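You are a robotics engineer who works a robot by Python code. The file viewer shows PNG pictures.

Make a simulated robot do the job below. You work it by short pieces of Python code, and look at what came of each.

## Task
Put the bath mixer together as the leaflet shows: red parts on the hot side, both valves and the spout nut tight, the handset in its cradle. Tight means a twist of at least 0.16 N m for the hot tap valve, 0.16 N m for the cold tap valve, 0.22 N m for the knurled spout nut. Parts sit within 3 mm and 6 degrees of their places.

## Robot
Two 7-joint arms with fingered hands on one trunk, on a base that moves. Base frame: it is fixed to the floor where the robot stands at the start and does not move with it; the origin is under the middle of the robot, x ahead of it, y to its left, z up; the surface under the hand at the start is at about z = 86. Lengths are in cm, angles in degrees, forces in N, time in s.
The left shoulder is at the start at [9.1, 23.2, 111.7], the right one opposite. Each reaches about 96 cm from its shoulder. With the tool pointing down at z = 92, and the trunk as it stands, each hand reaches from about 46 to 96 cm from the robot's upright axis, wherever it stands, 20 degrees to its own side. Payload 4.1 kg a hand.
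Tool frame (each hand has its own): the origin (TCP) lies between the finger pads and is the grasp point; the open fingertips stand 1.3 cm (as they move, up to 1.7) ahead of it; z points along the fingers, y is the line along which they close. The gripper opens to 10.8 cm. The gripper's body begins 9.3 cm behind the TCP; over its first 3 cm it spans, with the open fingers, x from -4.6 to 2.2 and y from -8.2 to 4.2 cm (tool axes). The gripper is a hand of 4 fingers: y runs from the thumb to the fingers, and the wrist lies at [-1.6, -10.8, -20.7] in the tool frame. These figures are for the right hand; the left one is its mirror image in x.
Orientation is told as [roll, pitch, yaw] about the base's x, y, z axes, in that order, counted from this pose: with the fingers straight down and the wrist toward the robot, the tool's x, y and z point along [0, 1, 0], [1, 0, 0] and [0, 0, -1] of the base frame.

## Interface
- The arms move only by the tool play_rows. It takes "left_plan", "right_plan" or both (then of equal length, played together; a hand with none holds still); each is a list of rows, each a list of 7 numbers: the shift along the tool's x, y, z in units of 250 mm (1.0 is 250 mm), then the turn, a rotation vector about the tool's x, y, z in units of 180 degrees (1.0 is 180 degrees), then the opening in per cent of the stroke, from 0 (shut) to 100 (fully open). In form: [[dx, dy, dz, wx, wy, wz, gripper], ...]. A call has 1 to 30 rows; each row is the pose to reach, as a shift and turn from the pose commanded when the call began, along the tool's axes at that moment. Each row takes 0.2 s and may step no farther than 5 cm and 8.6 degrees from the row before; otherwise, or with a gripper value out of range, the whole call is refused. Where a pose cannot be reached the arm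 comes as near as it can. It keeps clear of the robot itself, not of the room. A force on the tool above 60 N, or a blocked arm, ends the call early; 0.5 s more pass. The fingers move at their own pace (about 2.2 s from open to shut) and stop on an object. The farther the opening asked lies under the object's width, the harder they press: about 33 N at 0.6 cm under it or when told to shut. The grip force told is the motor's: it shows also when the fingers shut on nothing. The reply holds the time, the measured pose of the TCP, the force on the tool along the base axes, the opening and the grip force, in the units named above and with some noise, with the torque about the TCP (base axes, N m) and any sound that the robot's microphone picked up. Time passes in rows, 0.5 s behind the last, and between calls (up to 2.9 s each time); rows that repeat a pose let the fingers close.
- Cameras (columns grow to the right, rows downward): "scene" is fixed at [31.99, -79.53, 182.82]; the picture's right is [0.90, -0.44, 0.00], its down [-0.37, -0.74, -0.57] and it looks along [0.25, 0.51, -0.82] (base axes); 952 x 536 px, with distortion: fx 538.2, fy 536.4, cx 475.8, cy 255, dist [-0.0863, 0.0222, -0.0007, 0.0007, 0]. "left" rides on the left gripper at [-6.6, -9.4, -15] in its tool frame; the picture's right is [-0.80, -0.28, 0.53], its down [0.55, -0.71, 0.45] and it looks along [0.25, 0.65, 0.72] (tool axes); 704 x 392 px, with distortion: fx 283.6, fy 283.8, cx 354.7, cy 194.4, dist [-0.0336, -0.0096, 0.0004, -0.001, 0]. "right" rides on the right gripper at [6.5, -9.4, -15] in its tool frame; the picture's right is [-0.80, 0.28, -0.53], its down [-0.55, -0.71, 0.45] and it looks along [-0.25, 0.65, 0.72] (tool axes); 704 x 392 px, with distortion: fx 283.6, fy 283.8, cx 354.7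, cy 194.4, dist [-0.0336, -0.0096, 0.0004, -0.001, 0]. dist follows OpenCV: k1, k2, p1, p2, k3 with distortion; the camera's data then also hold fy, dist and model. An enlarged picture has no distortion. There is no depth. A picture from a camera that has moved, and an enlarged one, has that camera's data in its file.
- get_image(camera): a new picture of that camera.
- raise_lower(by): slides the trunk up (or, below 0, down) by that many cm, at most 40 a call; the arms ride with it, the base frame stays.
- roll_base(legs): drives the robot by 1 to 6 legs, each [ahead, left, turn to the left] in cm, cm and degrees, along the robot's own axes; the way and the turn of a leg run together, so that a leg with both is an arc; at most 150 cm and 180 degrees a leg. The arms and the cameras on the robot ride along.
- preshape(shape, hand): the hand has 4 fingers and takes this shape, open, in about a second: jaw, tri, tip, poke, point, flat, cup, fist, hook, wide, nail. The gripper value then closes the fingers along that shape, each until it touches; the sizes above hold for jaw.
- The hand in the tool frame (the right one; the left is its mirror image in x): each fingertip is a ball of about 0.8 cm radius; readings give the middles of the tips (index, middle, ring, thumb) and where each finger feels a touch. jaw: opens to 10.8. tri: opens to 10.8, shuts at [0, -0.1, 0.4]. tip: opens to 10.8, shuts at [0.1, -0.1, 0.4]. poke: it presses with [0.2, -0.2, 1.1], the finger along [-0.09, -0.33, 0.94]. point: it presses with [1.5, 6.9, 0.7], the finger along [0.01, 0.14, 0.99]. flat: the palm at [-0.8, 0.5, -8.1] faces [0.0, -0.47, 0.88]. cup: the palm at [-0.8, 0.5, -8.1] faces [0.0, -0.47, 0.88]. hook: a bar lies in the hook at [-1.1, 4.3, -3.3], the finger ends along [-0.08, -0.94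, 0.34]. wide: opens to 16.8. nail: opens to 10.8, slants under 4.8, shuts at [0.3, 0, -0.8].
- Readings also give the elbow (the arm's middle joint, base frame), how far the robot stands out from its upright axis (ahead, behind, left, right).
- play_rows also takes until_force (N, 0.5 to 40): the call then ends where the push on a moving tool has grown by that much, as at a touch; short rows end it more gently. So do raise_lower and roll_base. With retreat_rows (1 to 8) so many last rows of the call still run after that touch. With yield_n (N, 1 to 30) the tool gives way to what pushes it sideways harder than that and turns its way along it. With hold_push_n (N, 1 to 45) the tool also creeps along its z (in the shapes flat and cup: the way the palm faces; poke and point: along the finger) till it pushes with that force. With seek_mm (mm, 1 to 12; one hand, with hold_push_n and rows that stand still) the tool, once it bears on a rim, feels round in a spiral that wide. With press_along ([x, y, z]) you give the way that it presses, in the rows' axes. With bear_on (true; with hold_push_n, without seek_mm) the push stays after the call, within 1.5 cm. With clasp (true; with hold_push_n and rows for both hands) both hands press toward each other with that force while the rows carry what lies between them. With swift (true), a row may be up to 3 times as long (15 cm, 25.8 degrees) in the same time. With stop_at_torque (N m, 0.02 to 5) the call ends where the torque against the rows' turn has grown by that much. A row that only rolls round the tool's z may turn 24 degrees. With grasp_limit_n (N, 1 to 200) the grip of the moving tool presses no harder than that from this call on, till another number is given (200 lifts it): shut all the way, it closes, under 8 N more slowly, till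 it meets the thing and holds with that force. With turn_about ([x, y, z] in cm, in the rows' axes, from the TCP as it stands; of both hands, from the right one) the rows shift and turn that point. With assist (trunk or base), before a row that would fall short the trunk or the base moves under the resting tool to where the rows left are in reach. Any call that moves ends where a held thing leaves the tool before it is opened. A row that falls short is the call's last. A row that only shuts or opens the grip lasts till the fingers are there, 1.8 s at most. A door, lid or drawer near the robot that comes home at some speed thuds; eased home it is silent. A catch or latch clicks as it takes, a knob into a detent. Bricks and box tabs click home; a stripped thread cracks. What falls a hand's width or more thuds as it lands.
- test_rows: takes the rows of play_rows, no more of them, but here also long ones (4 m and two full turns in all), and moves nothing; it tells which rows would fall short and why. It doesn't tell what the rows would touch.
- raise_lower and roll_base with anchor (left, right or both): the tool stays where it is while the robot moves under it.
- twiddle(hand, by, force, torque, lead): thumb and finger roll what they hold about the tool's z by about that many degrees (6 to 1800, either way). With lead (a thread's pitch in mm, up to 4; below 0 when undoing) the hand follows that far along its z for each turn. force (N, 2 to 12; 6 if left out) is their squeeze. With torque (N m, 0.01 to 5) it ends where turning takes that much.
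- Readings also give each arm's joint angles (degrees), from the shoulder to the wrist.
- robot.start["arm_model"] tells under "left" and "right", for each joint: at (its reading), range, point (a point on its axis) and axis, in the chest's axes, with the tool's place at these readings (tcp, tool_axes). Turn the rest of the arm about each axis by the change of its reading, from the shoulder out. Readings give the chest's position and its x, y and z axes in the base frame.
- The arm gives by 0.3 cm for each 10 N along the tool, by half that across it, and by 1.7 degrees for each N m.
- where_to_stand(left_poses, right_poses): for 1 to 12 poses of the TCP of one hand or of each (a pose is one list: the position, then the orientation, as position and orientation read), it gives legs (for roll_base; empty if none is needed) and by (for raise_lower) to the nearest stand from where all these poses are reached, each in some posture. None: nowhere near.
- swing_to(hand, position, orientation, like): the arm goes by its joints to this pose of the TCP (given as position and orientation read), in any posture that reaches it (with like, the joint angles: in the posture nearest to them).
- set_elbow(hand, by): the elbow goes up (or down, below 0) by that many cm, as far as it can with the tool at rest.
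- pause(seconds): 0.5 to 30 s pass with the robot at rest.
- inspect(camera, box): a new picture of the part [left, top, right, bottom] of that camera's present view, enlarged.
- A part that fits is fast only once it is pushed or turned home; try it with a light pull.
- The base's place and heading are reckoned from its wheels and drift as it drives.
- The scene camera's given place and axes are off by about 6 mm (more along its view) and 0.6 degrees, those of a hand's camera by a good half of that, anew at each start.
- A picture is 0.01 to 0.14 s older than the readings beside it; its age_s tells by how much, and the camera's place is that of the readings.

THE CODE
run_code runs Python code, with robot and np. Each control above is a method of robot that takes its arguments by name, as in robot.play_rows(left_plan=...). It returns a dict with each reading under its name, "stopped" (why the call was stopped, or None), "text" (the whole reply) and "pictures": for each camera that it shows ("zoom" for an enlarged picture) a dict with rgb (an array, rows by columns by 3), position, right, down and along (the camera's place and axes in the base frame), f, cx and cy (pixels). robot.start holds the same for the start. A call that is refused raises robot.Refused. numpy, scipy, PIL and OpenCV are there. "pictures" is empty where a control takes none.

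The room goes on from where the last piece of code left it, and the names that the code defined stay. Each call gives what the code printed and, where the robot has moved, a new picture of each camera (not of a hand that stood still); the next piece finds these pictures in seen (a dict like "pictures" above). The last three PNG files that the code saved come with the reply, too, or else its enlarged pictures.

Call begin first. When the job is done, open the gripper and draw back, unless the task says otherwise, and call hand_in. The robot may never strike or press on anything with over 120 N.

Request:
begin()

```text
The code runs in /workdir/runs/start0.
time_s: 0.0
left_position: [68.95, -4.3, 119.77]
left_orientation: [0.0, 0.0, -0.1]
left_force: [-0.2, 0.8, -0.5]
left_moment: [0.01, -0.02, 0.0]
left_grip_width: 10.76
left_grip_force: 0.0
left_shape: jaw
left_fingertips: [[-0.89, 6.04, 0.37], [1.07, 6.16, 0.38], [2.85, 6.2, -0.03], [0.74, -6.12, 0.19]]
left_joint angles: [98.6, 23.3, -43.6, 82.5, 57.4, -110.5, 66.0]
left_elbow: [46.85, 22.45, 119.8]
right_position: [44.85, -50.36, 122.94]
right_orientation: [0.1, 0.1, 0.0]
right_force: [-0.1, 0.0, -0.1]
right_moment: [0.0, 0.01, -0.02]
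right_grip_width: 10.75
right_grip_force: 0.1
right_shape: jaw
right_fingertips: [[0.9, 6.08, 0.47], [-1.01, 6.13, 0.35], [-2.8, 6.17, 0.01], [-0.76, -6.13, 0.14]]
right_joint angles: [29.2, 97.3, 25.5, 112.1, 100.0, -103.8, 32.9]
right_elbow: [13.0, -60.91, 117.96]
trunk travel left (down, up): [-60.0, 34.0]
robot x, y, heading: [-0.07, 0.1, 0.0]
stands out: [77.1, 28.9, 31.0, 68.3]
chest position: [0.43, -0.18, 109.28]
chest axes: [[1.0, 0.0, -0.0037], [0.0, 1.0, 0.0022], [0.0037, -0.0022, 1.0]]
at 0 s; pictures: scene, right, left
```

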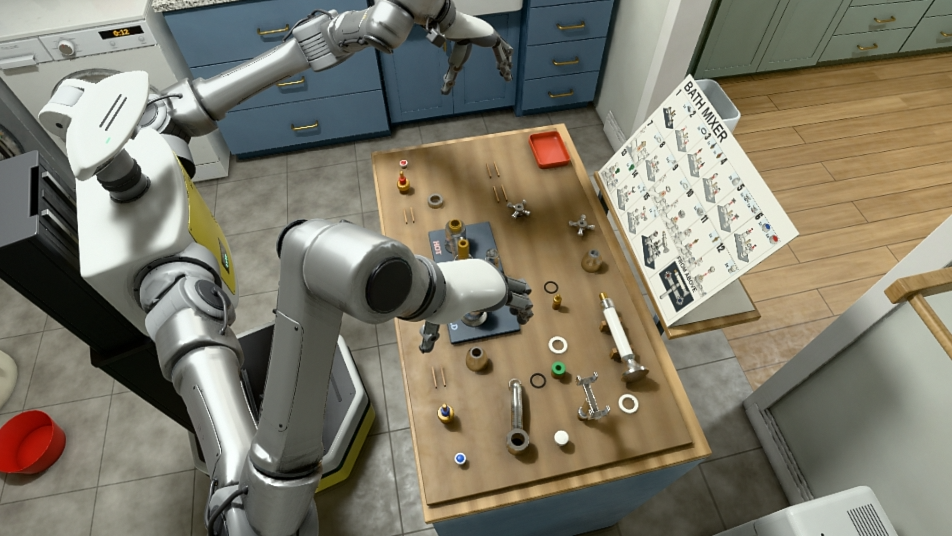

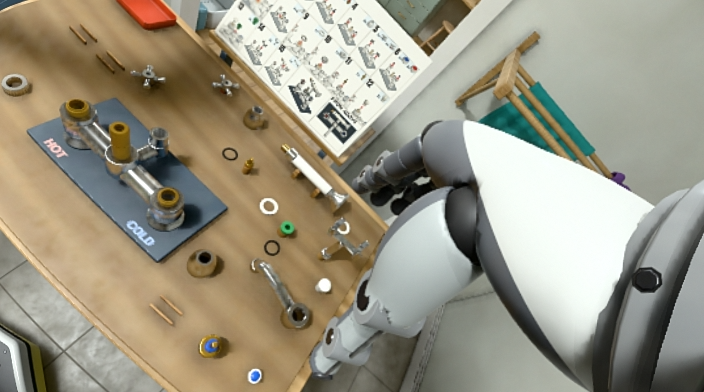

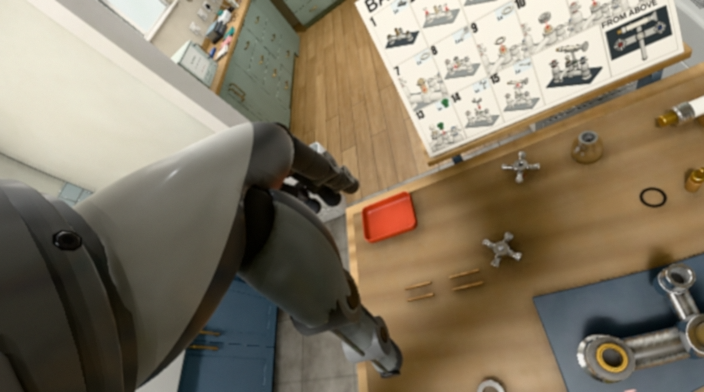

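```python
import cv2, json, time
from PIL import Image
print(robot.start.keys())
print(robot.start['arm_model'])
for k,p in robot.start['pictures'].items():
    print(k,{a:(b if a!='rgb' else b.shape) for a,b in p.items()})
r=robot.inspect(camera='scene',box=[590,65,810,335])
print(r['text']); z=r['pictures']['zoom']; print(z['rgb'].shape)
r=robot.inspect(camera='right',box=[205,0,435,170])
r=robot.inspect(camera='left',box=[350,0,700,170])
```

```text
dict_keys(['stopped', 'text', 'time_s', 'left_position', 'left_orientation', 'left_force', 'left_moment', 'left_grip_width', 'left_grip_force', 'left_shape', 'left_fingertips', 'left_joint angles', 'left_elbow', 'right_position', 'right_orientation', 'right_force', 'right_moment', 'right_grip_width', 'right_grip_force', 'right_shape', 'right_fingertips', 'right_joint angles', 'right_elbow', 'trunk travel left (down, up)', 'robot x, y, heading', 'stands out', 'chest position', 'chest axes', 'pictures', 'arm_model'])
{'left': {'at': [98.63, 23.33, -43.62, 82.51, 57.37, -110.47, 65.97], 'range': [[-66.0, 170.0], [-23.0, 147.0], [-147.0, 147.0], [2.0, 144.0], [-164.0, 164.0], [-115.0, 115.0], [-172.0, 172.0]], 'point': [[6.6, 16.81, 0.02], [8.74, 23.44, 2.4], [20.03, 24.11, 4.44], [46.24, 22.93, 10.76], [50.29, 14.45, 16.52], [57.06, -2.05, 31.63], [60.4, -2.06, 27.26]], 'axis': [[0.0011, -0.956, -0.2934], [-0.1535, -0.2901, 0.9446], [-0.9824, -0.0585, -0.1776], [0.1832, -0.4914, -0.8515], [-0.091, 0.8539, -0.5124], [-0.7256, -0.4092, -0.5532], [-0.6072, 0.0025, 0.7945]], 'slides': [False, False, False, False, False, False, False], 'tcp': [68.02, -3.73, 11.01], 'tool_axes': [[-0.0002, 1.0, -0.0033], [1.0, 0.0002, 0.0068], [0.0068, -0.0033, -1.0]]}, 'right': {'at': [29.25, 97.33, 25.53, 112.13, 100.04, -103.83, 32.88], 'range':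 [[-66.0, 170.0], [-23.0, 147.0], [-147.0, 147.0], [2.0, 144.0], [-164.0, 164.0], [-115.0, 115.0], [-172.0, 172.0]], 'point': [[6.6, -16.32, 0.09], [7.66, -23.6, 0.38], [8.62, -34.91, 2.11], [12.66, -60.77, 8.67], [18.91, -57.85, 17.28], [33.01, -51.43, 34.78], [36.35, -51.45, 30.41]], 'axis': [[-0.0011, -0.9547, 0.2977], [-0.8708, -0.1454, -0.4696], [0.0831, -0.985, 0.1509], [-0.8125, 0.0207, 0.5825], [0.5031, 0.5296, 0.6829], [0.4315, -0.8386, 0.3325], [0.6068, -0.0029, -0.7948]], 'slides': [False, False, False, False, False, False, False], 'tcp': [43.97, -49.89, 14.14], 'tool_axes': [[0.0, 1.0, -0.0036], [1.0, 0.0, 0.0063], [0.0063, -0.0036, -1.0]]}}
scene {'position': array([ 31.99, -79.53, 182.82]), 'right': array([ 0.8964, -0.4432,  0.    ]), 'down': array([-0.3654, -0.7389, -0.5662]), 'along': array([ 0.2509,  0.5075, -0.8243]), 'f': 538.2, 'cx': 475.8, 'cy': 255.0, 'fy': 536.4, 'dist': array([-0.0863,  0.0222, -0.0007,  0.0007,  0.    ]), 'model': 'radial', 'age_s': 0.039, 'rgb': (536, 952, 3)}
right {'position': array([ 35.52, -43.98, 137.91]), 'right': array([ 0.283 , -0.7983,  0.5316]), 'down': array([-0.7062, -0.5485, -0.4476]), 'along': array([ 0.6489, -0.2487, -0.7191]), 'f': 283.6, 'cx': 354.7, 'cy': 194.4, 'fy': 283.8, 'dist': array([-0.0336, -0.0096,  0.0004, -0.001 ,  0.    ]), 'model': 'radial', 'age_s': 0.029, 'rgb': (392, 704, 3)}
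left {'position': array([ 59.62, -10.84, 134.71]), 'right': array([-0.2847, -0.797 , -0.5326]), 'down': array([-0.7063,  0.55  , -0.4458]), 'along': array([ 0.6483,  0.2492, -0.7195]), 'f': 283.6, 'cx': 354.7, 'cy': 194.4, 'fy': 283.8, 'dist': array([-0.0336, -0.0096,  0.0004, -0.001 ,  0.    ]), 'model': 'radial', 'age_s': 0.023, 'rgb': (392, 704, 3)}
1.91 times; it has an f, cx and cy of its own
(537, 952, 3)
at 0 s; pictures: 002_zoom.png, 003_zoom.png, 004_zoom.png
```

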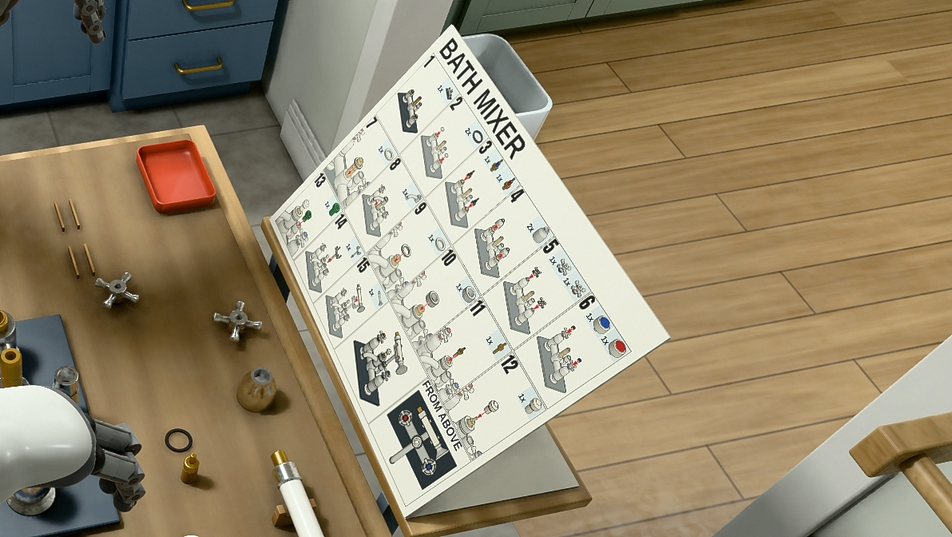

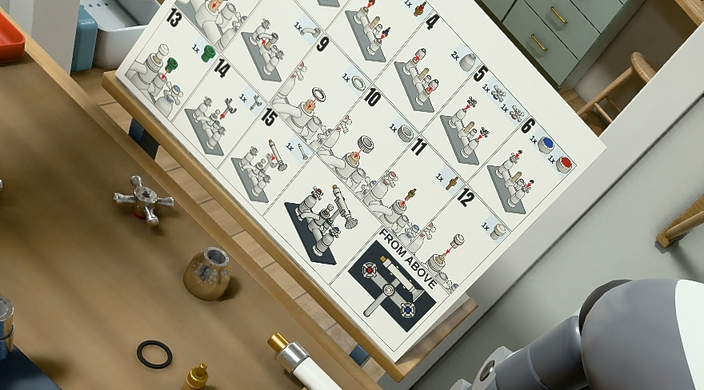

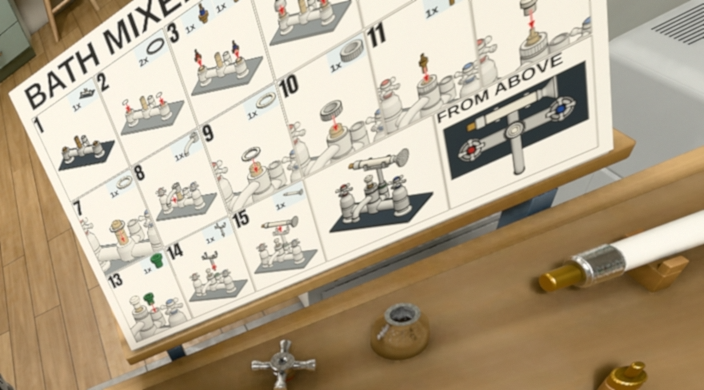

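```python
from scipy.spatial.transform import Rotation as Rot
import os
np.set_printoptions(precision=2,suppress=True,linewidth=160)
R0=np.array([[0,1,0],[1,0,0],[0,0,-1]],float).T
def ori2R(o): return Rot.from_euler('xyz',o,degrees=True).as_matrix()@R0
def R2ori(R): return Rot.from_matrix(R@R0.T).as_euler('xyz',degrees=True)
def Kof(p):
    return np.array([[p['f'],0,p['cx']],[0,p.get('fy',p['f']),p['cy']],[0,0,1]],float), np.array(p.get('dist',np.zeros(5)),float)
def Rcam(p): return np.array([p['right'],p['down'],p['along']],float).T
def ray(p,u,v):
    K,d=Kof(p); xy=cv2.undistortPoints(np.array([[[u,v]]],float),K,d)[0,0]
    w=Rcam(p)@np.array([xy[0],xy[1],1.]); return np.array(p['position'],float),w/np.linalg.norm(w)
def onz(p,u,v,z):
    o,w=ray(p,u,v); return o+w*(z-o[2])/w[2]
def proj(p,X):
    X=np.atleast_2d(np.array(X,float)); K,d=Kof(p)
    c=(X-np.array(p['position']))@Rcam(p)
    uv,_=cv2.projectPoints(c,np.zeros(3),np.zeros(3),K,d); uv=uv[:,0]
    return uv[0] if len(uv)==1 else uv
def tri(obs):
    A=np.zeros((3,3));b=np.zeros(3);rs=[]
    for p,u,v in obs:
        o,w=ray(p,u,v);M=np.eye(3)-np.outer(w,w);A+=M;b+=M@o;rs.append((o,M))
    X=np.linalg.solve(A,b); return X,[round(float(np.linalg.norm(M@(X-o))),2) for o,M in rs]
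def save(name,img):
    Image.fromarray(np.ascontiguousarray(img)).save(name+'.png')
def zoom(cam,box):
    return robot.inspect(camera=cam,box=[int(round(b)) for b in box])['pictures']['zoom']
S0=robot.start['pictures']
# leaflet corners
print(tri([(S0['scene'],691,74),(S0['left'],356,2)]))
print(tri([(S0['scene'],668,326),(S0['left'],683,57),(S0['right'],335,163)]))
print(tri([(S0['scene'],597,175),(S0['left'],429,160),(S0['right'],214,32)]))
print(tri([(S0['scene'],799,234),(S0['right'],430,61)]))
for b in [[640,70,740,170],[680,140,800,250],[590,120,690,230]]:
    z=zoom('scene',b); print({a:(c if a!='rgb' else c.shape) for a,c in z.items()})
```

```text
(array([111.74, -17.13, 115.52]), [0.19, 0.19])
(array([ 86.18, -53.6 ,  88.3 ]), [0.89, 0.39, 0.72])
(array([ 97.37, -12.43,  88.49]), [0.85, 0.07, 0.8])
(array([101.7 , -56.91, 114.99]), [0.38, 0.38])
{'position': array([ 31.99, -79.53, 182.82]), 'right': array([ 0.9 , -0.44,  0.  ]), 'down': array([-0.37, -0.74, -0.57]), 'along': array([ 0.25,  0.51, -0.82]), 'f': 2754.5, 'cx': -643.6, 'cy': 976.8, 'age_s': 0.039, 'rgb': (537, 952, 3)}
{'position': array([ 31.99, -79.53, 182.82]), 'right': array([ 0.9 , -0.44,  0.  ]), 'down': array([-0.37, -0.74, -0.57]), 'along': array([ 0.25,  0.51, -0.82]), 'f': 2532.5, 'cx': -797.7, 'cy': 560.2, 'age_s': 0.039, 'rgb': (537, 952, 3)}
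{'position': array([ 31.99, -79.53, 182.82]), 'right': array([ 0.9 , -0.44,  0.  ]), 'down': array([-0.37, -0.74, -0.57]), 'along': array([ 0.25,  0.51, -0.82]), 'f': 2563.1, 'cx': -315.9, 'cy': 656.2, 'age_s': 0.039, 'rgb': (537, 952, 3)}
at 0 s; pictures: 005_zoom.png, 006_zoom.png, 007_zoom.png
```

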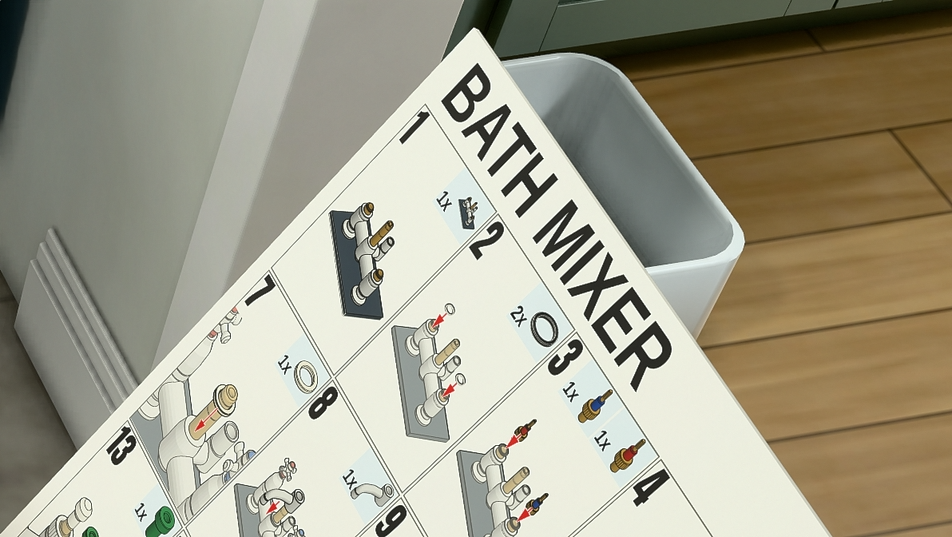

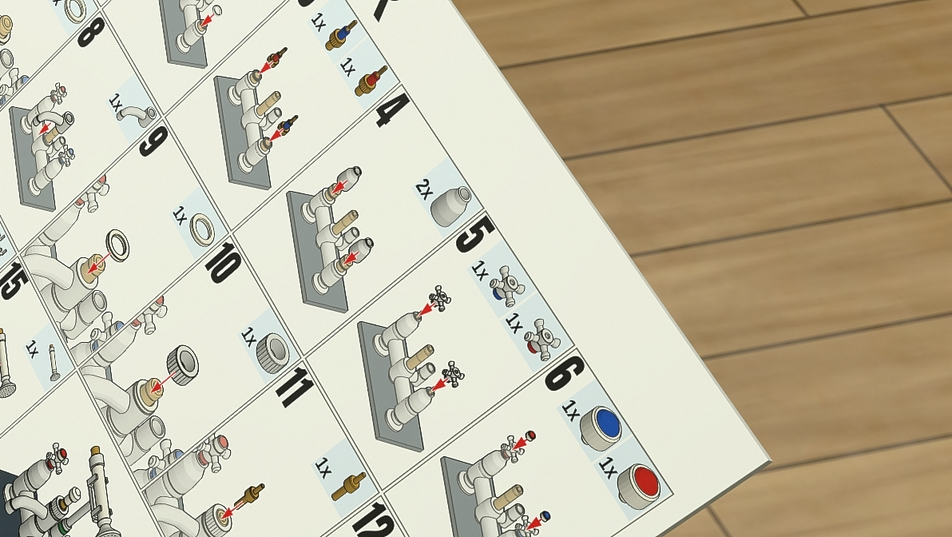

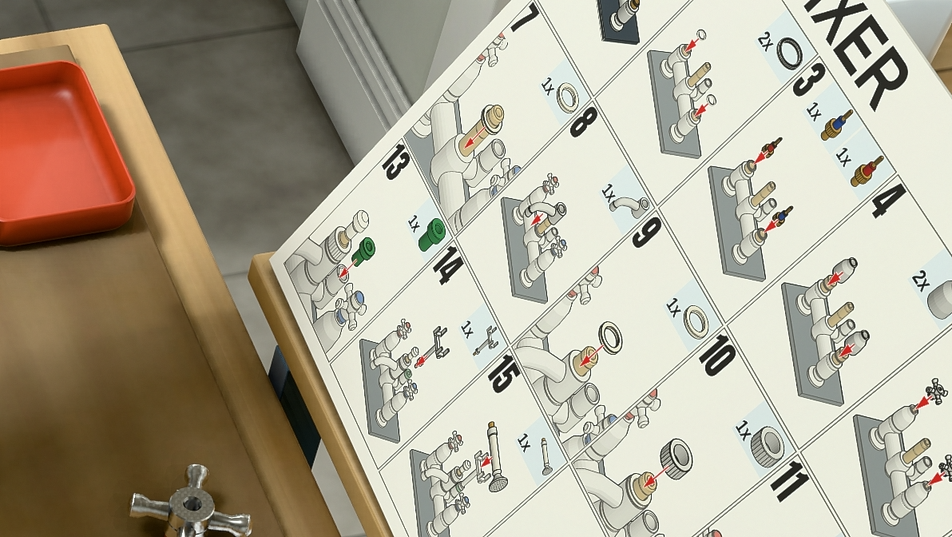

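```python
sc=S0['scene']; K,d=Kof(sc)
cor=np.array([[691,74],[799,234],[668,326],[597,175]],float)
cn=cv2.undistortPoints(cor[:,None],K,d)[:,0]
W,H=2100,1560
Hm=cv2.getPerspectiveTransform(np.float32([[0,0],[W,0],[W,H],[0,H]]),np.float32(cn))
mos=np.zeros((H,W,3),np.uint8)
for y0 in range(60,330,68):
  for x0 in (585,690):
    z=zoom('scene',[x0,y0,x0+135,y0+76])
    Kz,_=Kof(z)
    M=Kz@Hm
    w=cv2.warpPerspective(z['rgb'],M,(W,H),flags=cv2.INTER_CUBIC|cv2.WARP_INVERSE_MAP)
    m=cv2.warpPerspective(np.ones(z['rgb'].shape[:2],np.uint8),M,(W,H),flags=cv2.INTER_NEAREST|cv2.WARP_INVERSE_MAP)
    m=cv2.erode(m,np.ones((5,5),np.uint8))
    mos[m>0]=w[m>0]
save('leaf_a',mos[150:1100,:1080]); save('leaf_b',mos[150:1100,1020:]); save('leaf_c',mos[1050:])
```

```text
at 0 s; pictures: leaf_a.png, leaf_b.png
```

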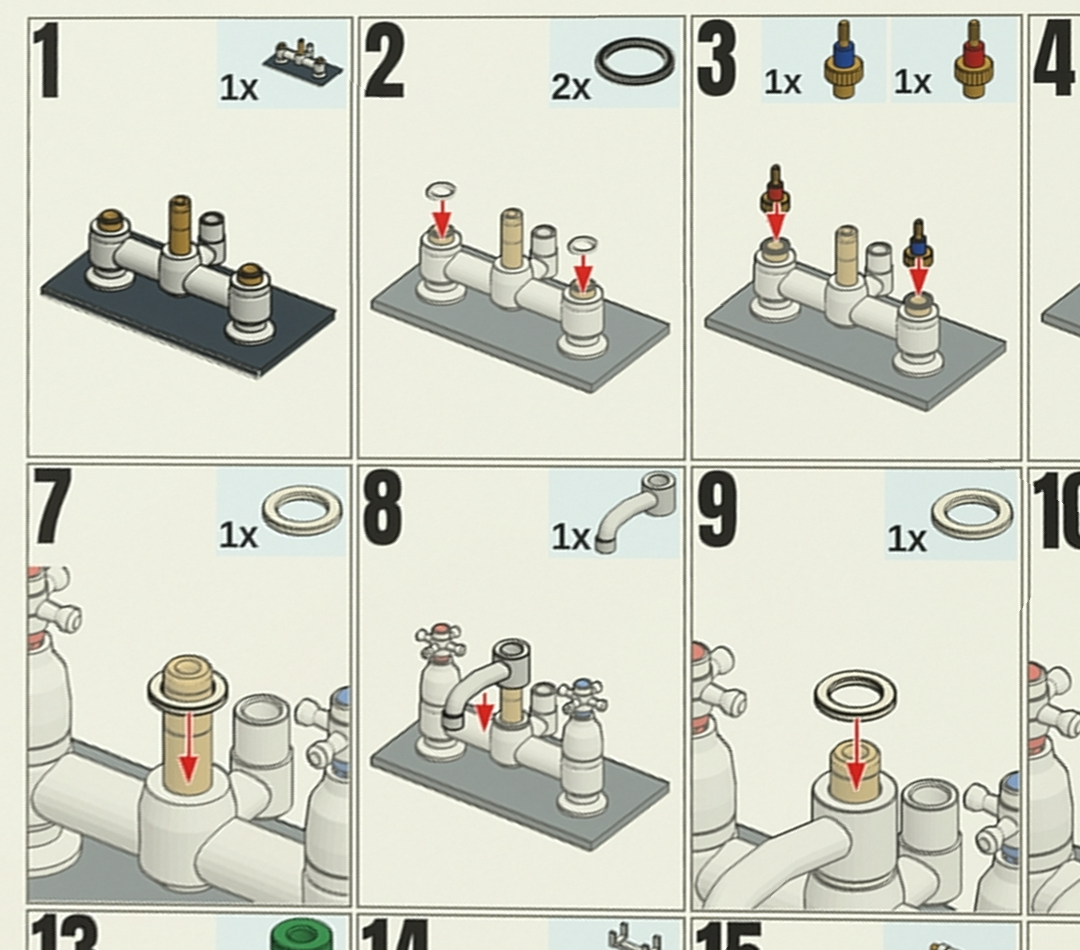

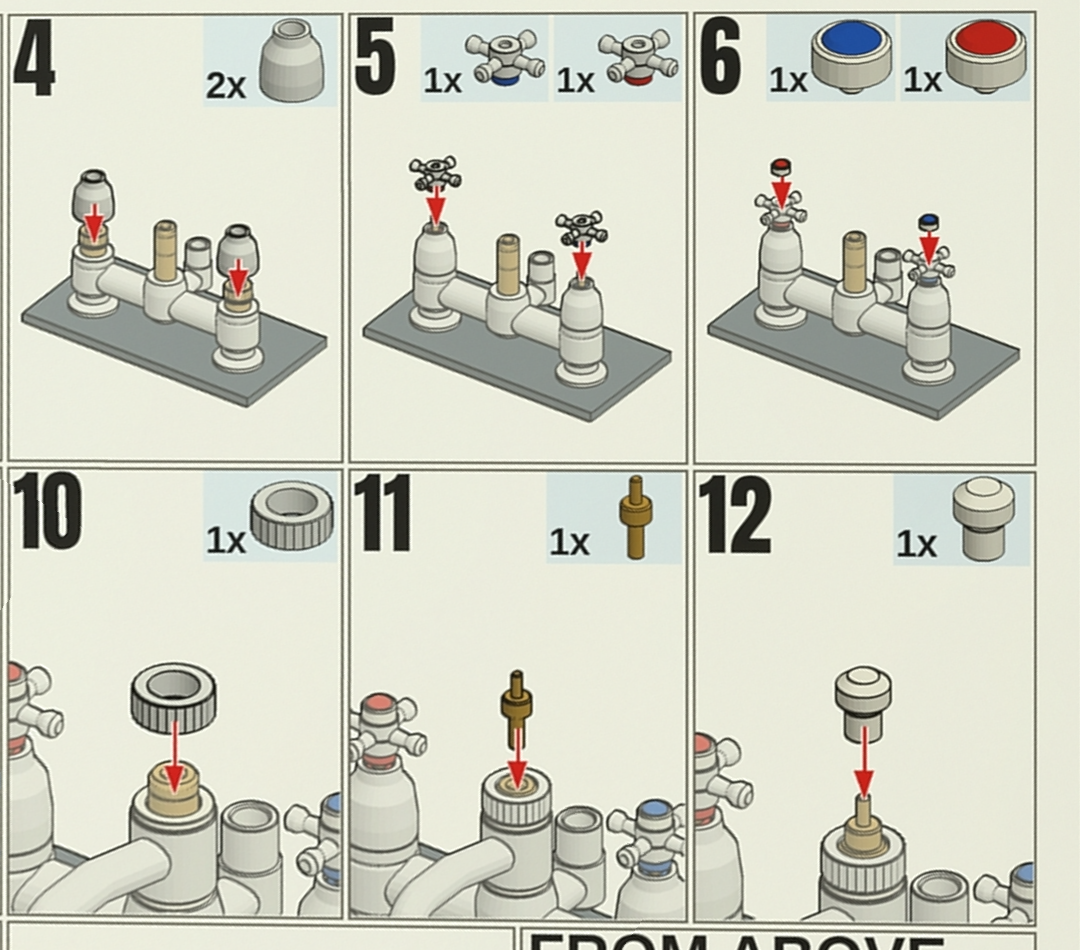

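View /workdir/runs/start0/leaf_c.png

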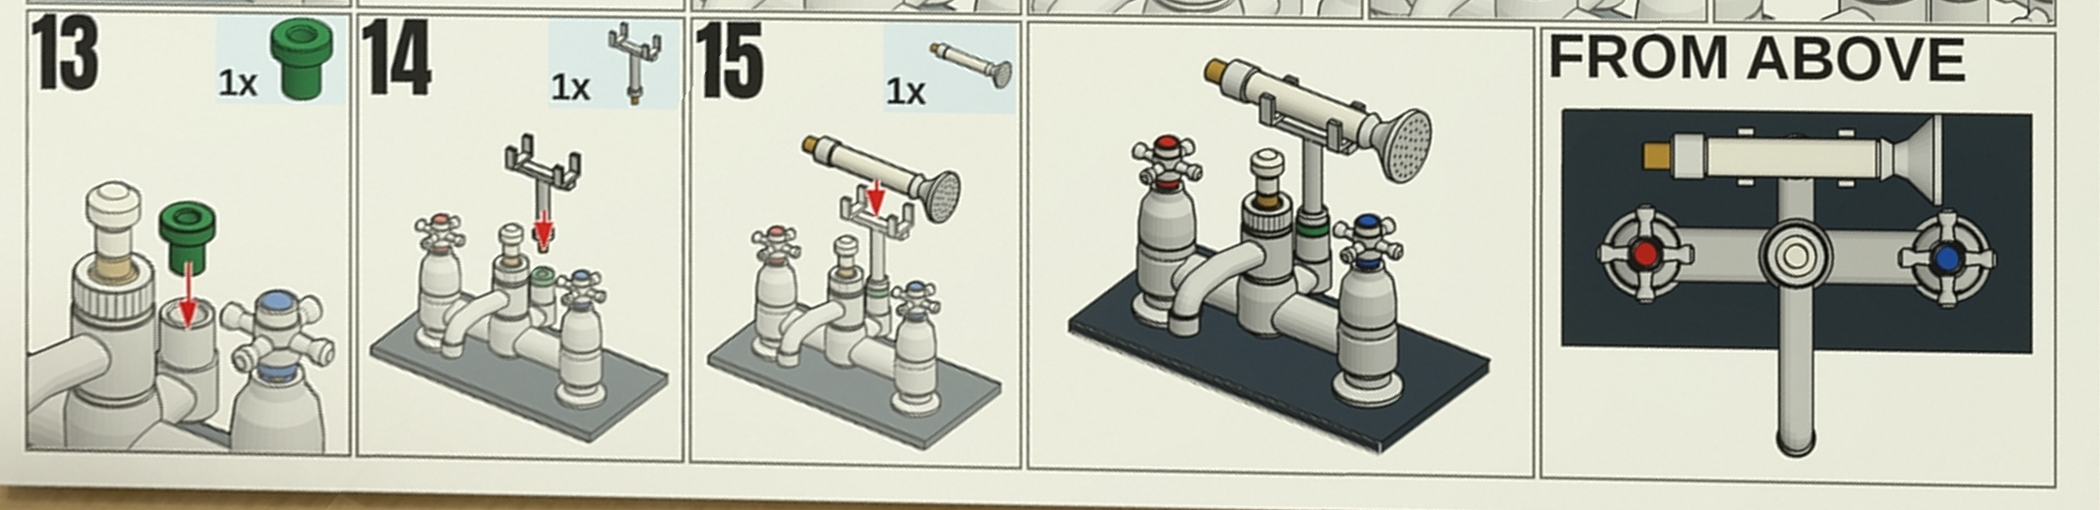

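```python
for b in [[385,145,565,246],[420,340,600,480],[520,270,680,430]]:
    z=zoom('scene',b)
```

```text
at 0 s; pictures: 016_zoom.png, 017_zoom.png, 018_zoom.png
```

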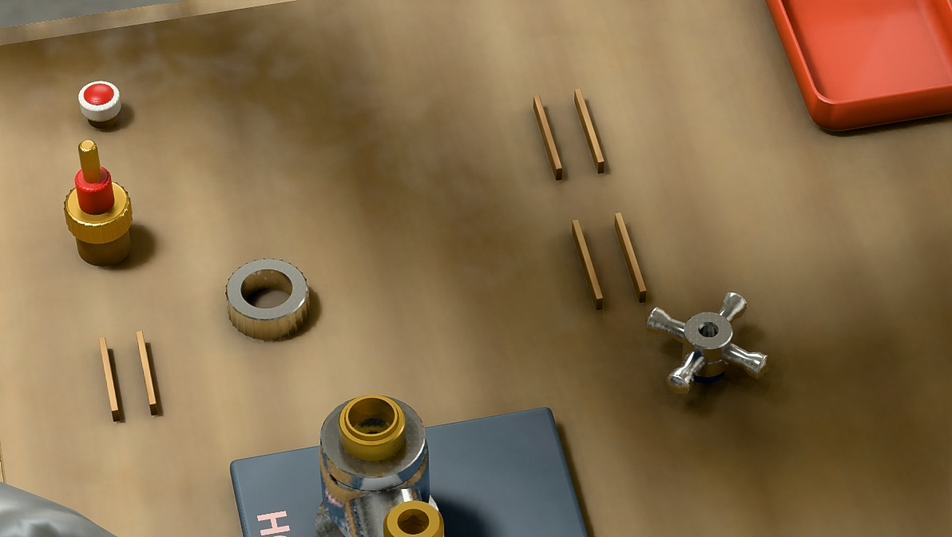

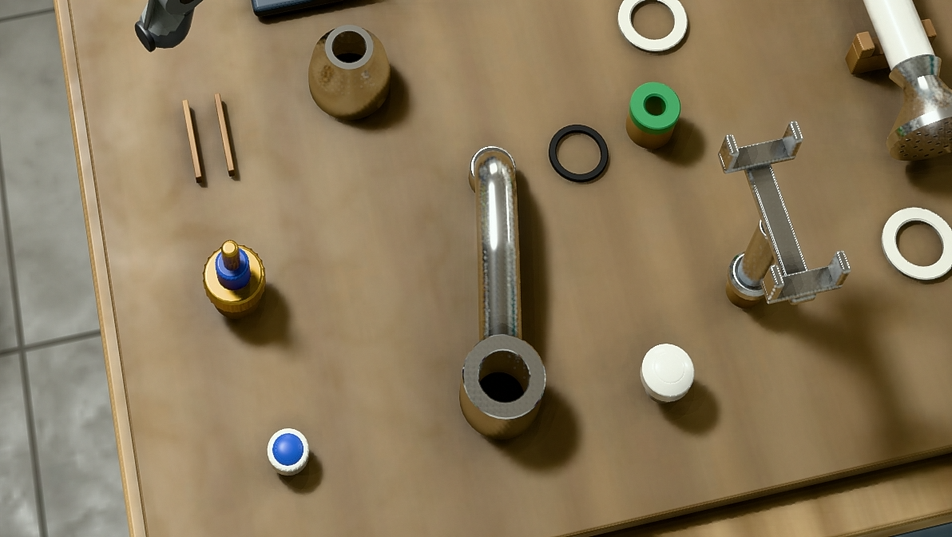

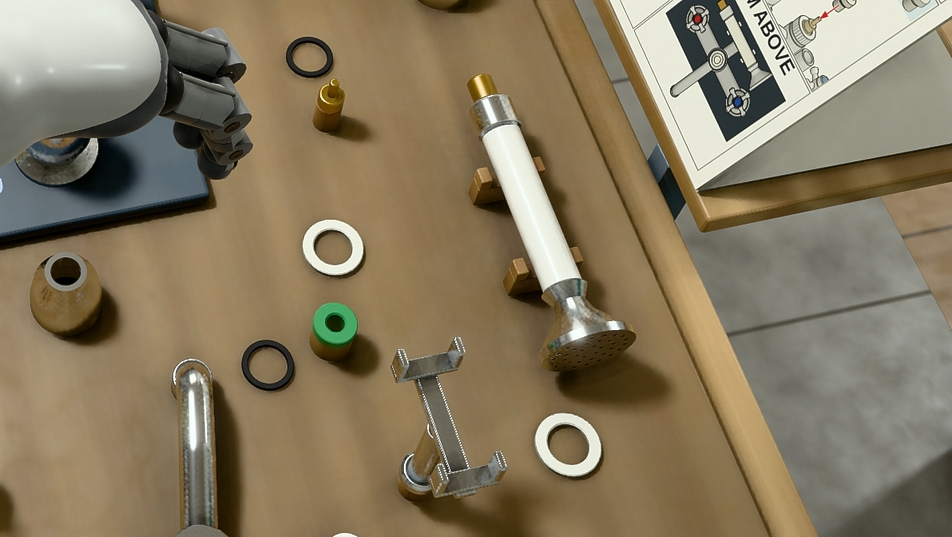

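```python
pts={'capR':(404,167),'valveR':(404,190),'nut':(435,203),'handleB':(519,213),'handleR':(581,229),'shroud1':(592,264),'shroud2':(478,362),
'oring1':(551,287),'pin':(557,305),'washer1':(558,345),'green':(558,373),'oring2':(538,381),'valveB':(447,418),'capB':(461,461),'spouthub':(517,443),'spouttip':(515,387),'knob':(561,441),
'cradle':(585,414),'washer2':(629,404),'hs_a':(607,327),'hs_b':(618,353),'plate_a':(429,232),'plate_b':(489,222),'plate_c':(521,331),'plate_d':(451,344),
'board_a':(373,153),'board_b':(560,127),'board_c':(693,443),'board_d':(428,504)}
for k,(u,v) in pts.items(): print(k,onz(sc,u,v,86))
print(tri([(sc,454,225),(S0['left'],611,356),(S0['right'],77,106)]))
print(tri([(sc,463,243),(S0['right'],119,128)]))
print(tri([(sc,551,287),(S0['left'],653,197),(S0['right'],230,154)]))
print(tri([(sc,538,381),(S0['right'],272,247)]))
r=robot.pause(seconds=0.5); print(r['text'])
import inspect as insp
print([m for m in dir(robot) if not m.startswith('_')])
```

```text
capR [57.28 11.66 86.  ]
valveR [54.46  4.61 86.  ]
nut [59.46 -2.4  86.  ]
handleB [ 75.63 -13.76  86.  ]
handleR [ 85.99 -24.06  86.  ]
shroud1 [ 82.96 -33.2   86.  ]
shroud2 [ 50.72 -42.59  86.  ]
oring1 [ 71.99 -34.25  86.  ]
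pin [ 70.88 -38.54  86.  ]
washer1 [ 66.39 -46.37  86.  ]
green [ 63.36 -51.41  86.  ]
oring2 [ 59.14 -51.1   86.  ]
valveB [ 40.76 -49.95  86.  ]
capB [ 39.74 -58.01  86.  ]
spouthub [ 50.   -59.58  86.  ]
spouttip [ 54.68 -50.21  86.  ]
knob [ 57.18 -62.79  86.  ]
cradle [ 63.66 -60.53  86.  ]
washer2 [ 72.   -62.65  86.  ]
hs_a [ 77.28 -47.4   86.  ]
hs_b [ 76.03 -53.14  86.  ]
plate_a [54.81 -9.6  86.  ]
plate_b [ 68.21 -13.05  86.  ]
plate_c [ 61.36 -40.44  86.  ]
plate_d [ 47.66 -36.84  86.  ]
board_a [52.07 19.73 86.  ]
board_b [99.47  6.99 86.  ]
board_c [ 78.15 -73.98  86.  ]
board_d [ 31.68 -62.01  86.  ]
(array([ 58.16, -15.72,  94.7 ]), [0.65, 0.06, 0.7])
(array([ 57.28, -22.7 ,  97.2 ]), [0.39, 0.39])
(array([ 71.6 , -33.99,  86.5 ]), [0.51, 0.23, 0.59])
(array([ 59.71, -50.57,  84.36]), [0.11, 0.11])
time_s: 0.5
left_position: [69.04, -4.17, 119.8]
left_orientation: [0.0, 0.1, -0.1]
left_force: [0.0, -0.5, 0.1]
left_mean force: [-0.37, 0.24, -0.08]
left_moment: [-0.01, -0.04, 0.0]
left_grip_width: 10.76
left_grip_force: 0.1
left_shape: jaw
left_fingertips: [[-0.89, 6.04, 0.37], [1.07, 6.16, 0.38], [2.85, 6.2, -0.03], [0.74, -6.12, 0.19]]
left_joint angles: [98.6, 23.4, -43.6, 82.5, 57.4, -110.5, 65.9]
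left_elbow: [46.58, 22.76, 120.05]
right_position: [44.82, -50.39, 122.94]
right_orientation: [0.2, 0.1, 0.0]
right_force: [1.0, -0.2, -0.6]
right_mean force: [0.18, 0.15, 0.29]
right_moment: [0.01, -0.02, -0.02]
right_grip_width: 10.75
right_grip_force: 0.0
right_shape: jaw
right_fingertips: [[0.9, 6.08, 0.47], [-1.01, 6.13, 0.35], [-2.8, 6.17, 0.01], [-0.76, -6.13, 0.14]]
right_joint angles: [29.2, 97.3, 25.6, 112.1, 100.1, -103.9, 32.8]
right_elbow: [13.0, -60.91, 117.96]
trunk travel left (down, up): [-60.0, 34.0]
robot x, y, heading: [-0.07, 0.1, 0.0]
stands out: [77.1, 28.9, 31.0, 68.3]
chest position: [0.43, -0.19, 109.28]
chest axes: [[1.0, 0.0, -0.0036], [0.0, 1.0, 0.0022], [0.0036, -0.0022, 1.0]]
['Refused', 'start']
at 1 s; pictures: scene
```

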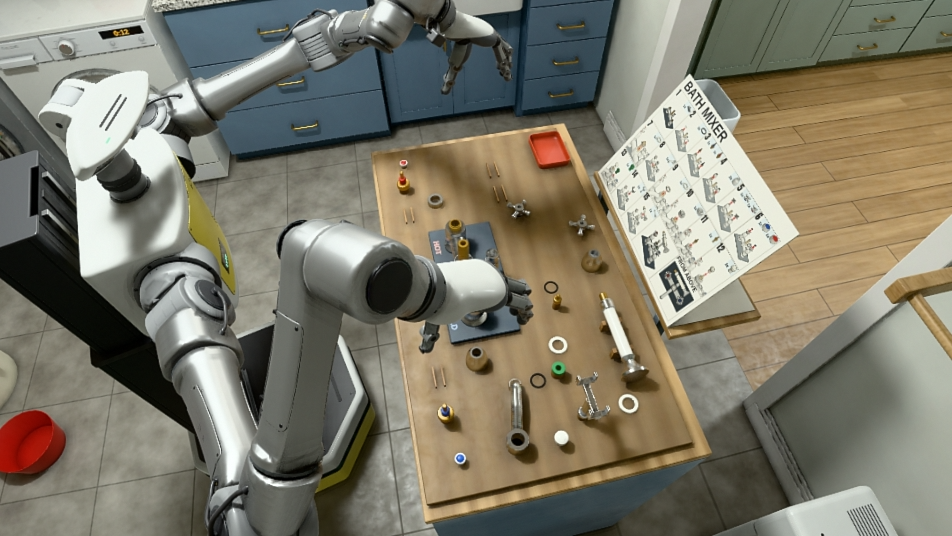

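```python
LAST={'r':robot.start}
def upd(r):
    if 'left_position' in r or 'right_position' in r:
        LAST['r']={**LAST['r'],**r}
    return r
def pose(h,r=None):
    r=r or LAST['r']; return np.array(r[h+'_position'],float),ori2R(r[h+'_orientation'])
r=robot.get_image(camera='right'); print(r.keys()); print(r['text'])
print([robot.get_image(camera='right')['pictures']['right']['position'] for i in range(4)])
def Rz(a): return Rot.from_euler('z',a,degrees=True).as_matrix()
def mkrow(p0,Rr,p,R,g):
    d=Rr.T@(np.array(p)-p0)/25.; w=Rot.from_matrix(Rr.T@R).as_rotvec()/np.pi
    return [float(x) for x in list(d)+list(w)+[g]]
def test(h,p,o):
    p0,Rr=pose(h)
    return robot.test_rows(**{h+'_plan':[mkrow(p0,Rr,p,ori2R(o),100)]})['text']
for h,p in [('right',[56,-23,97]),('right',[58,-16,97]),('right',[72,-63,86.5]),('right',[86,-24,89]),('right',[40,-58,88]),('left',[56,-23,97]),('left',[54,-31,97]),('left',[57,12,88]),('left',[72,-34,86.5]),('left',[86,-24,89]),('left',[66,-46,86.5])]:
    for y in (-45,0,45):
        print(h,p,y,test(h,p,[0,0,y]))
```

```text
ase frame): [[78.0, -62.1, 86.2], [78.1, -64.0, 86.2], [78.1, -65.8, 86.6], [65.8, -63.7, 86.4]]
right [72, -63, 86.5] 45 right hand would fall short: row 1 (row 1: the arm is stretched; short by 1.7 cm and 2.0 degrees; no clear posture reaches the last pose from here; it does with the base 10.0 cm ahead and 0.0 to the left; it does with the tool turned by [-21.0, -21.0, 0.0] degrees about the base axes; with assist the robot looks for a place from which the rows are in reach)
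right fingertips at the last pose, as now bent (base frame): [[75.6, -58.1, 86.2], [77.0, -59.3, 86.2], [78.3, -60.6, 86.6], [68.1, -67.8, 86.4]]
right [86, -24, 89] -45 every row is in reach
right fingertips at the last pose, as now bent (base frame): [[90.9, -27.7, 88.7], [89.6, -29.1, 88.7], [88.3, -30.4, 89.1], [81.1, -20.2, 88.9]]
right [86, -24, 89] 0 every row is in reach
right fingertips at the last pose, as now bent (base frame): [[92.0, -23.1, 88.7], [92.1, -25.0, 88.7], [92.1, -26.8, 89.1], [79.8, -24.7, 88.9]]
right [86, -24, 89] 45 every row is in reach
right fingertips at the last pose, as now bent (base frame): [[89.6, -19.1, 88.7], [91.0, -20.3, 88.7], [92.3, -21.6, 89.1], [82.1, -28.8, 88.9]]
right [40, -58, 88] -45 every row is in reach
right fingertips at the last pose, as now bent (base frame): [[44.9, -61.7, 87.7], [43.6, -63.1, 87.7], [42.3, -64.4, 88.1], [35.1, -54.2, 87.8]]
right [40, -58, 88] 0 every row is in reach
right fingertips at the last pose, as now bent (base frame): [[46.0, -57.1, 87.7], [46.1, -59.0, 87.7], [46.1, -60.8, 88.1], [33.8, -58.7, 87.8]]
right [40, -58, 88] 45 every row is in reach
right fingertips at the last pose, as now bent (base frame): [[43.6, -53.1, 87.6], [45.0, -54.3, 87.6], [46.3, -55.6, 88.0], [36.1, -62.8, 87.8]]
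left [56, -23, 97] -45 every row is in reach
left fingertips at the last pose, as now bent (base frame): [[59.5, -27.8, 96.7], [60.9, -26.5, 96.7], [62.2, -25.3, 97.1], [52.0, -18.1, 96.9]]
left [56, -23, 97] 0 every row is in reach
left fingertips at the last pose, as now bent (base frame): [[62.0, -23.7, 96.7], [61.9, -21.8, 96.7], [62.0, -20.0, 97.1], [49.8, -22.2, 96.9]]
left [56, -23, 97] 45 every row is in reach
left fingertips at the last pose, as now bent (base frame): [[60.8, -19.2, 96.7], [59.4, -17.8, 96.7], [58.2, -16.5, 97.1], [51.1, -26.7, 96.9]]
left [54, -31, 97] -45 every row is in reach
left fingertips at the last pose, as now bent (base frame): [[57.6, -35.8, 96.7], [58.9, -34.5, 96.7], [60.2, -33.3, 97.1], [50.0, -26.1, 96.9]]
left [54, -31, 97] 0 every row is in reach
left fingertips at the last pose, as now bent (base frame): [[60.0, -31.8, 96.7], [60.0, -29.9, 96.7], [60.1, -28.1, 97.1], [47.8, -30.2, 96.9]]
left [54, -31, 97] 45 left hand would fall short: row 1 (row 1: the arm would meet the robot's body; short by 3.5 cm and 4.0 degrees; no clear posture reaches the last pose from here; it does with the base 0.0 cm ahead and -10.0 to the left; it does with the tool turned by [-11.0, -11.0, 0.0] degrees about the base axes; with assist the robot looks for a place from which the rows are in reach)
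left fingertips at the last pose, as now bent (base frame): [[58.8, -27.2, 96.7], [57.5, -25.8, 96.7], [56.3, -24.5, 97.1], [49.1, -34.7, 96.9]]
left [57, 12, 88] -45 every row is in reach
left fingertips at the last pose, as now bent (base frame): [[60.5, 7.2, 87.7], [61.8, 8.5, 87.7], [63.2, 9.8, 88.1], [53.0, 16.9, 87.9]]
left [57, 12, 88] 0 every row is in reach
left fingertips at the last pose, as now bent (base frame): [[62.9, 11.3, 87.7], [62.9, 13.2, 87.7], [63.0, 15.0, 88.1], [50.7, 12.8, 87.9]]
left [57, 12, 88] 45 every row is in reach
left fingertips at the last pose, as now bent (base frame): [[61.7, 15.8, 87.7], [60.4, 17.2, 87.7], [59.2, 18.5, 88.1], [52.0, 8.3, 87.9]]
left [72, -34, 86.5] -45 left hand would fall short: row 1 (row 1: the arm is stretched; short by 2.4 cm and 2.0 degrees; no clear posture reaches the last pose from here; it does with the base 10.0 cm ahead and 0.0 to the left; it does with the tool turned by [-21.0, -21.0, 0.0] degrees about the base axes; with assist the robot looks for a place from which the rows are in reach)
left fingertips at the last pose, as now bent (base frame): [[75.6, -38.8, 86.2], [76.9, -37.4, 86.2], [78.2, -36.2, 86.6], [68.1, -29.0, 86.4]]
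left [72, -34, 86.5] 0 left hand would fall short: row 1 (row 1: the arm would meet the robot's body; short by 6.5 cm and 0.0 degrees; no clear posture reaches the last pose from here; it does with the base 7.1 cm ahead and -7.1 to the left; with assist the robot looks for a place from which the rows are in reach)
left fingertips at the last pose, as now bent (base frame): [[78.0, -34.7, 86.2], [78.0, -32.8, 86.2], [78.1, -31.0, 86.6], [65.8, -33.1, 86.4]]
left [72, -34, 86.5] 45 left hand would fall short: row 1 (row 1: the arm would meet the robot's body; short by 15.7 cm and 16.0 degrees; no clear posture reaches the last pose from here; it does with the base 14.1 cm ahead and -14.1 to the left; with assist the robot looks for a place from which the rows are in reach)
left fingertips at the last pose, as now bent (base frame): [[76.8, -30.1, 86.2], [75.5, -28.8, 86.2], [74.3, -27.5, 86.6], [67.1, -37.7, 86.4]]
left [86, -24, 89] -45 left hand would fall short: row 1 (row 1: the arm is stretched; short by 11.0 cm and 12.0 degrees; no clear posture reaches the last pose from here; it does with the base 20.0 cm ahead and 0.0 to the left; with assist the robot looks for a place from which the rows are in reach)
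left fingertips at the last pose, as now bent (base frame): [[89.5, -28.7, 88.7], [90.9, -27.4, 88.7], [92.2, -26.2, 89.1], [82.0, -19.0, 88.9]]
left [86, -24, 89] 0 left hand would fall short: row 1 (row 1: the arm is stretched; short by 12.2 cm and 0.0 degrees; no clear posture reaches the last pose from here; it does with the base 20.0 cm ahead and 0.0 to the left; with assist the robot looks for a place from which the rows are in reach)
left fingertips at the last pose, as now bent (base frame): [[92.0, -24.7, 88.7], [92.0, -22.8, 88.7], [92.1, -21.0, 89.1], [79.8, -23.1, 88.9]]
left [86, -24, 89] 45 left hand would fall short: row 1 (row 1: the arm is stretched; short by 17.8 cm and 20.0 degrees; no clear posture reaches the last pose from here; it does with the base 14.1 cm ahead and -14.1 to the left; with assist the robot looks for a place from which the rows are in reach)
left fingertips at the last pose, as now bent (base frame): [[90.8, -20.1, 88.7], [89.5, -18.8, 88.7], [88.2, -17.4, 89.1], [81.1, -27.6, 88.9]]
left [66, -46, 86.5] -45 left hand would fall short: row 1 (row 1: the arm would meet the robot's body; short by 11.1 cm and 9.0 degrees; no clear posture reaches the last pose from here; it does with the base 0.0 cm ahead and -20.0 to the left; with assist the robot looks for a place from which the rows are in reach)
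left fingertips at the last pose, as now bent (base frame): [[69.6, -50.8, 86.2], [70.9, -49.4, 86.2], [72.3, -48.2, 86.6], [62.1, -41.0, 86.4]]
left [66, -46, 86.5] 0 left hand would fall short: row 1 (row 1: the arm would meet the robot's body; short by 17.3 cm and 0.0 degrees; no clear posture reaches the last pose from here; it does with the base 0.0 cm ahead and -20.0 to the left; with assist the robot looks for a place from which the rows are in reach)
left fingertips at the last pose, as now bent (base frame): [[72.0, -46.7, 86.2], [72.0, -44.8, 86.2], [72.1, -43.0, 86.6], [59.8, -45.2, 86.4]]
left [66, -46, 86.5] 45 left hand would fall short: row 1 (row 1: the arm would meet the robot's body; short by 24.9 cm and 21.0 degrees; no clear posture reaches the last pose from here; it does with the base 0.0 cm ahead and -30.0 to the left; with assist the robot looks for a place from which the rows are in reach)
left fingertips at the last pose, as now bent (base frame): [[70.8, -42.2, 86.2], [69.5, -40.8, 86.2], [68.3, -39.5, 86.6], [61.1, -49.7, 86.4]]
at 1 s; pictures: scene
```

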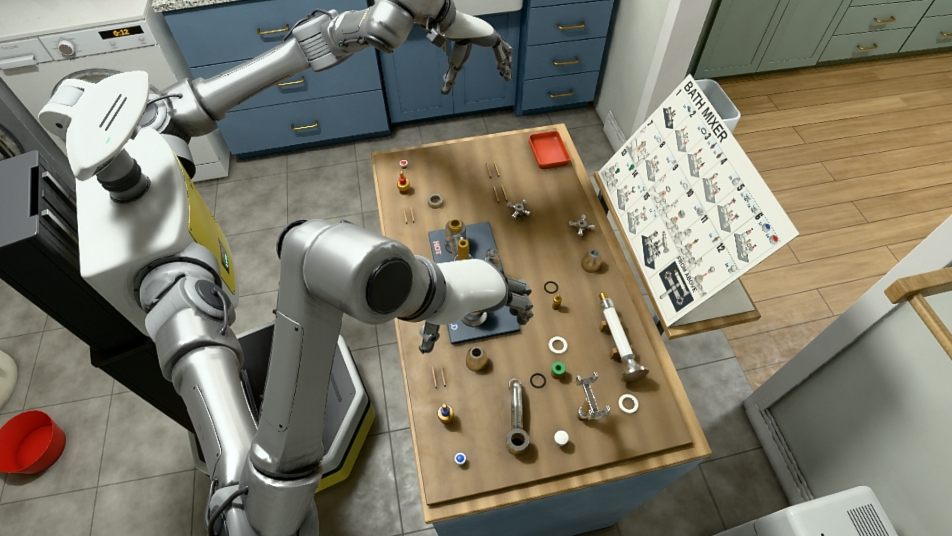

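```python
r=robot.get_image(camera='right'); print(list(r.keys())); print(r['text'][:300])
print(np.array([robot.get_image(camera='right')['pictures']['right']['position'] for i in range(6)]))
def test(h,p,o):
    p0,Rr=pose(h)
    return robot.test_rows(**{h+'_plan':[mkrow(p0,Rr,p,ori2R(o),100)]})['text'].split('\n')[0][:150]
for h,p in [('right',[56,-23,97]),('right',[58,-16,97]),('right',[72,-63,86.5]),('right',[54,5,89]),('right',[57,12,88])]:
    for y in (-45,0,45,90):
        print(h,p,y,test(h,p,[0,0,y]))
```

```text
['stopped', 'text', 'taken', 'pictures']
taken
[[ 35.58 -43.95 137.93]
 [ 35.58 -43.95 137.93]
 [ 35.58 -43.95 137.93]
 [ 35.58 -43.95 137.93]
 [ 35.58 -43.95 137.93]
 [ 35.58 -43.95 137.93]]
right [56, -23, 97] -45 every row is in reach
right [56, -23, 97] 0 every row is in reach
right [56, -23, 97] 45 every row is in reach
right [56, -23, 97] 90 every row is in reach
right [58, -16, 97] -45 every row is in reach
right [58, -16, 97] 0 every row is in reach
right [58, -16, 97] 45 every row is in reach
right [58, -16, 97] 90 every row is in reach
right [72, -63, 86.5] -45 every row is in reach
right [72, -63, 86.5] 0 every row is in reach
right [72, -63, 86.5] 45 right hand would fall short: row 1 (row 1: the arm is stretched; short by 1.7 cm and 2.0 degrees; no clear posture reaches the last pose from here; it
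right [72, -63, 86.5] 90 right hand would fall short: row 1 (row 1: the arm is stretched; short by 9.9 cm and 19.0 degrees; no clear posture reaches the last pose from here; i
right [54, 5, 89] -45 right hand would fall short: row 1 (row 1: joint 2 at its end (1 is at the shoulder); short by 27.0 cm and 18.0 degrees; another posture of the arm re
right [54, 5, 89] 0 right hand would fall short: row 1 (row 1: joint 1, 2 at its end (1 is at the shoulder); short by 21.8 cm and 0.0 degrees; another posture of the arm 
right [54, 5, 89] 45 every row is in reach
right [54, 5, 89] 90 every row is in reach
right [57, 12, 88] -45 every row is in reach
right [57, 12, 88] 0 every row is in reach
right [57, 12, 88] 45 every row is in reach
right [57, 12, 88] 90 every row is in reach
at 1 s; pictures: scene
```

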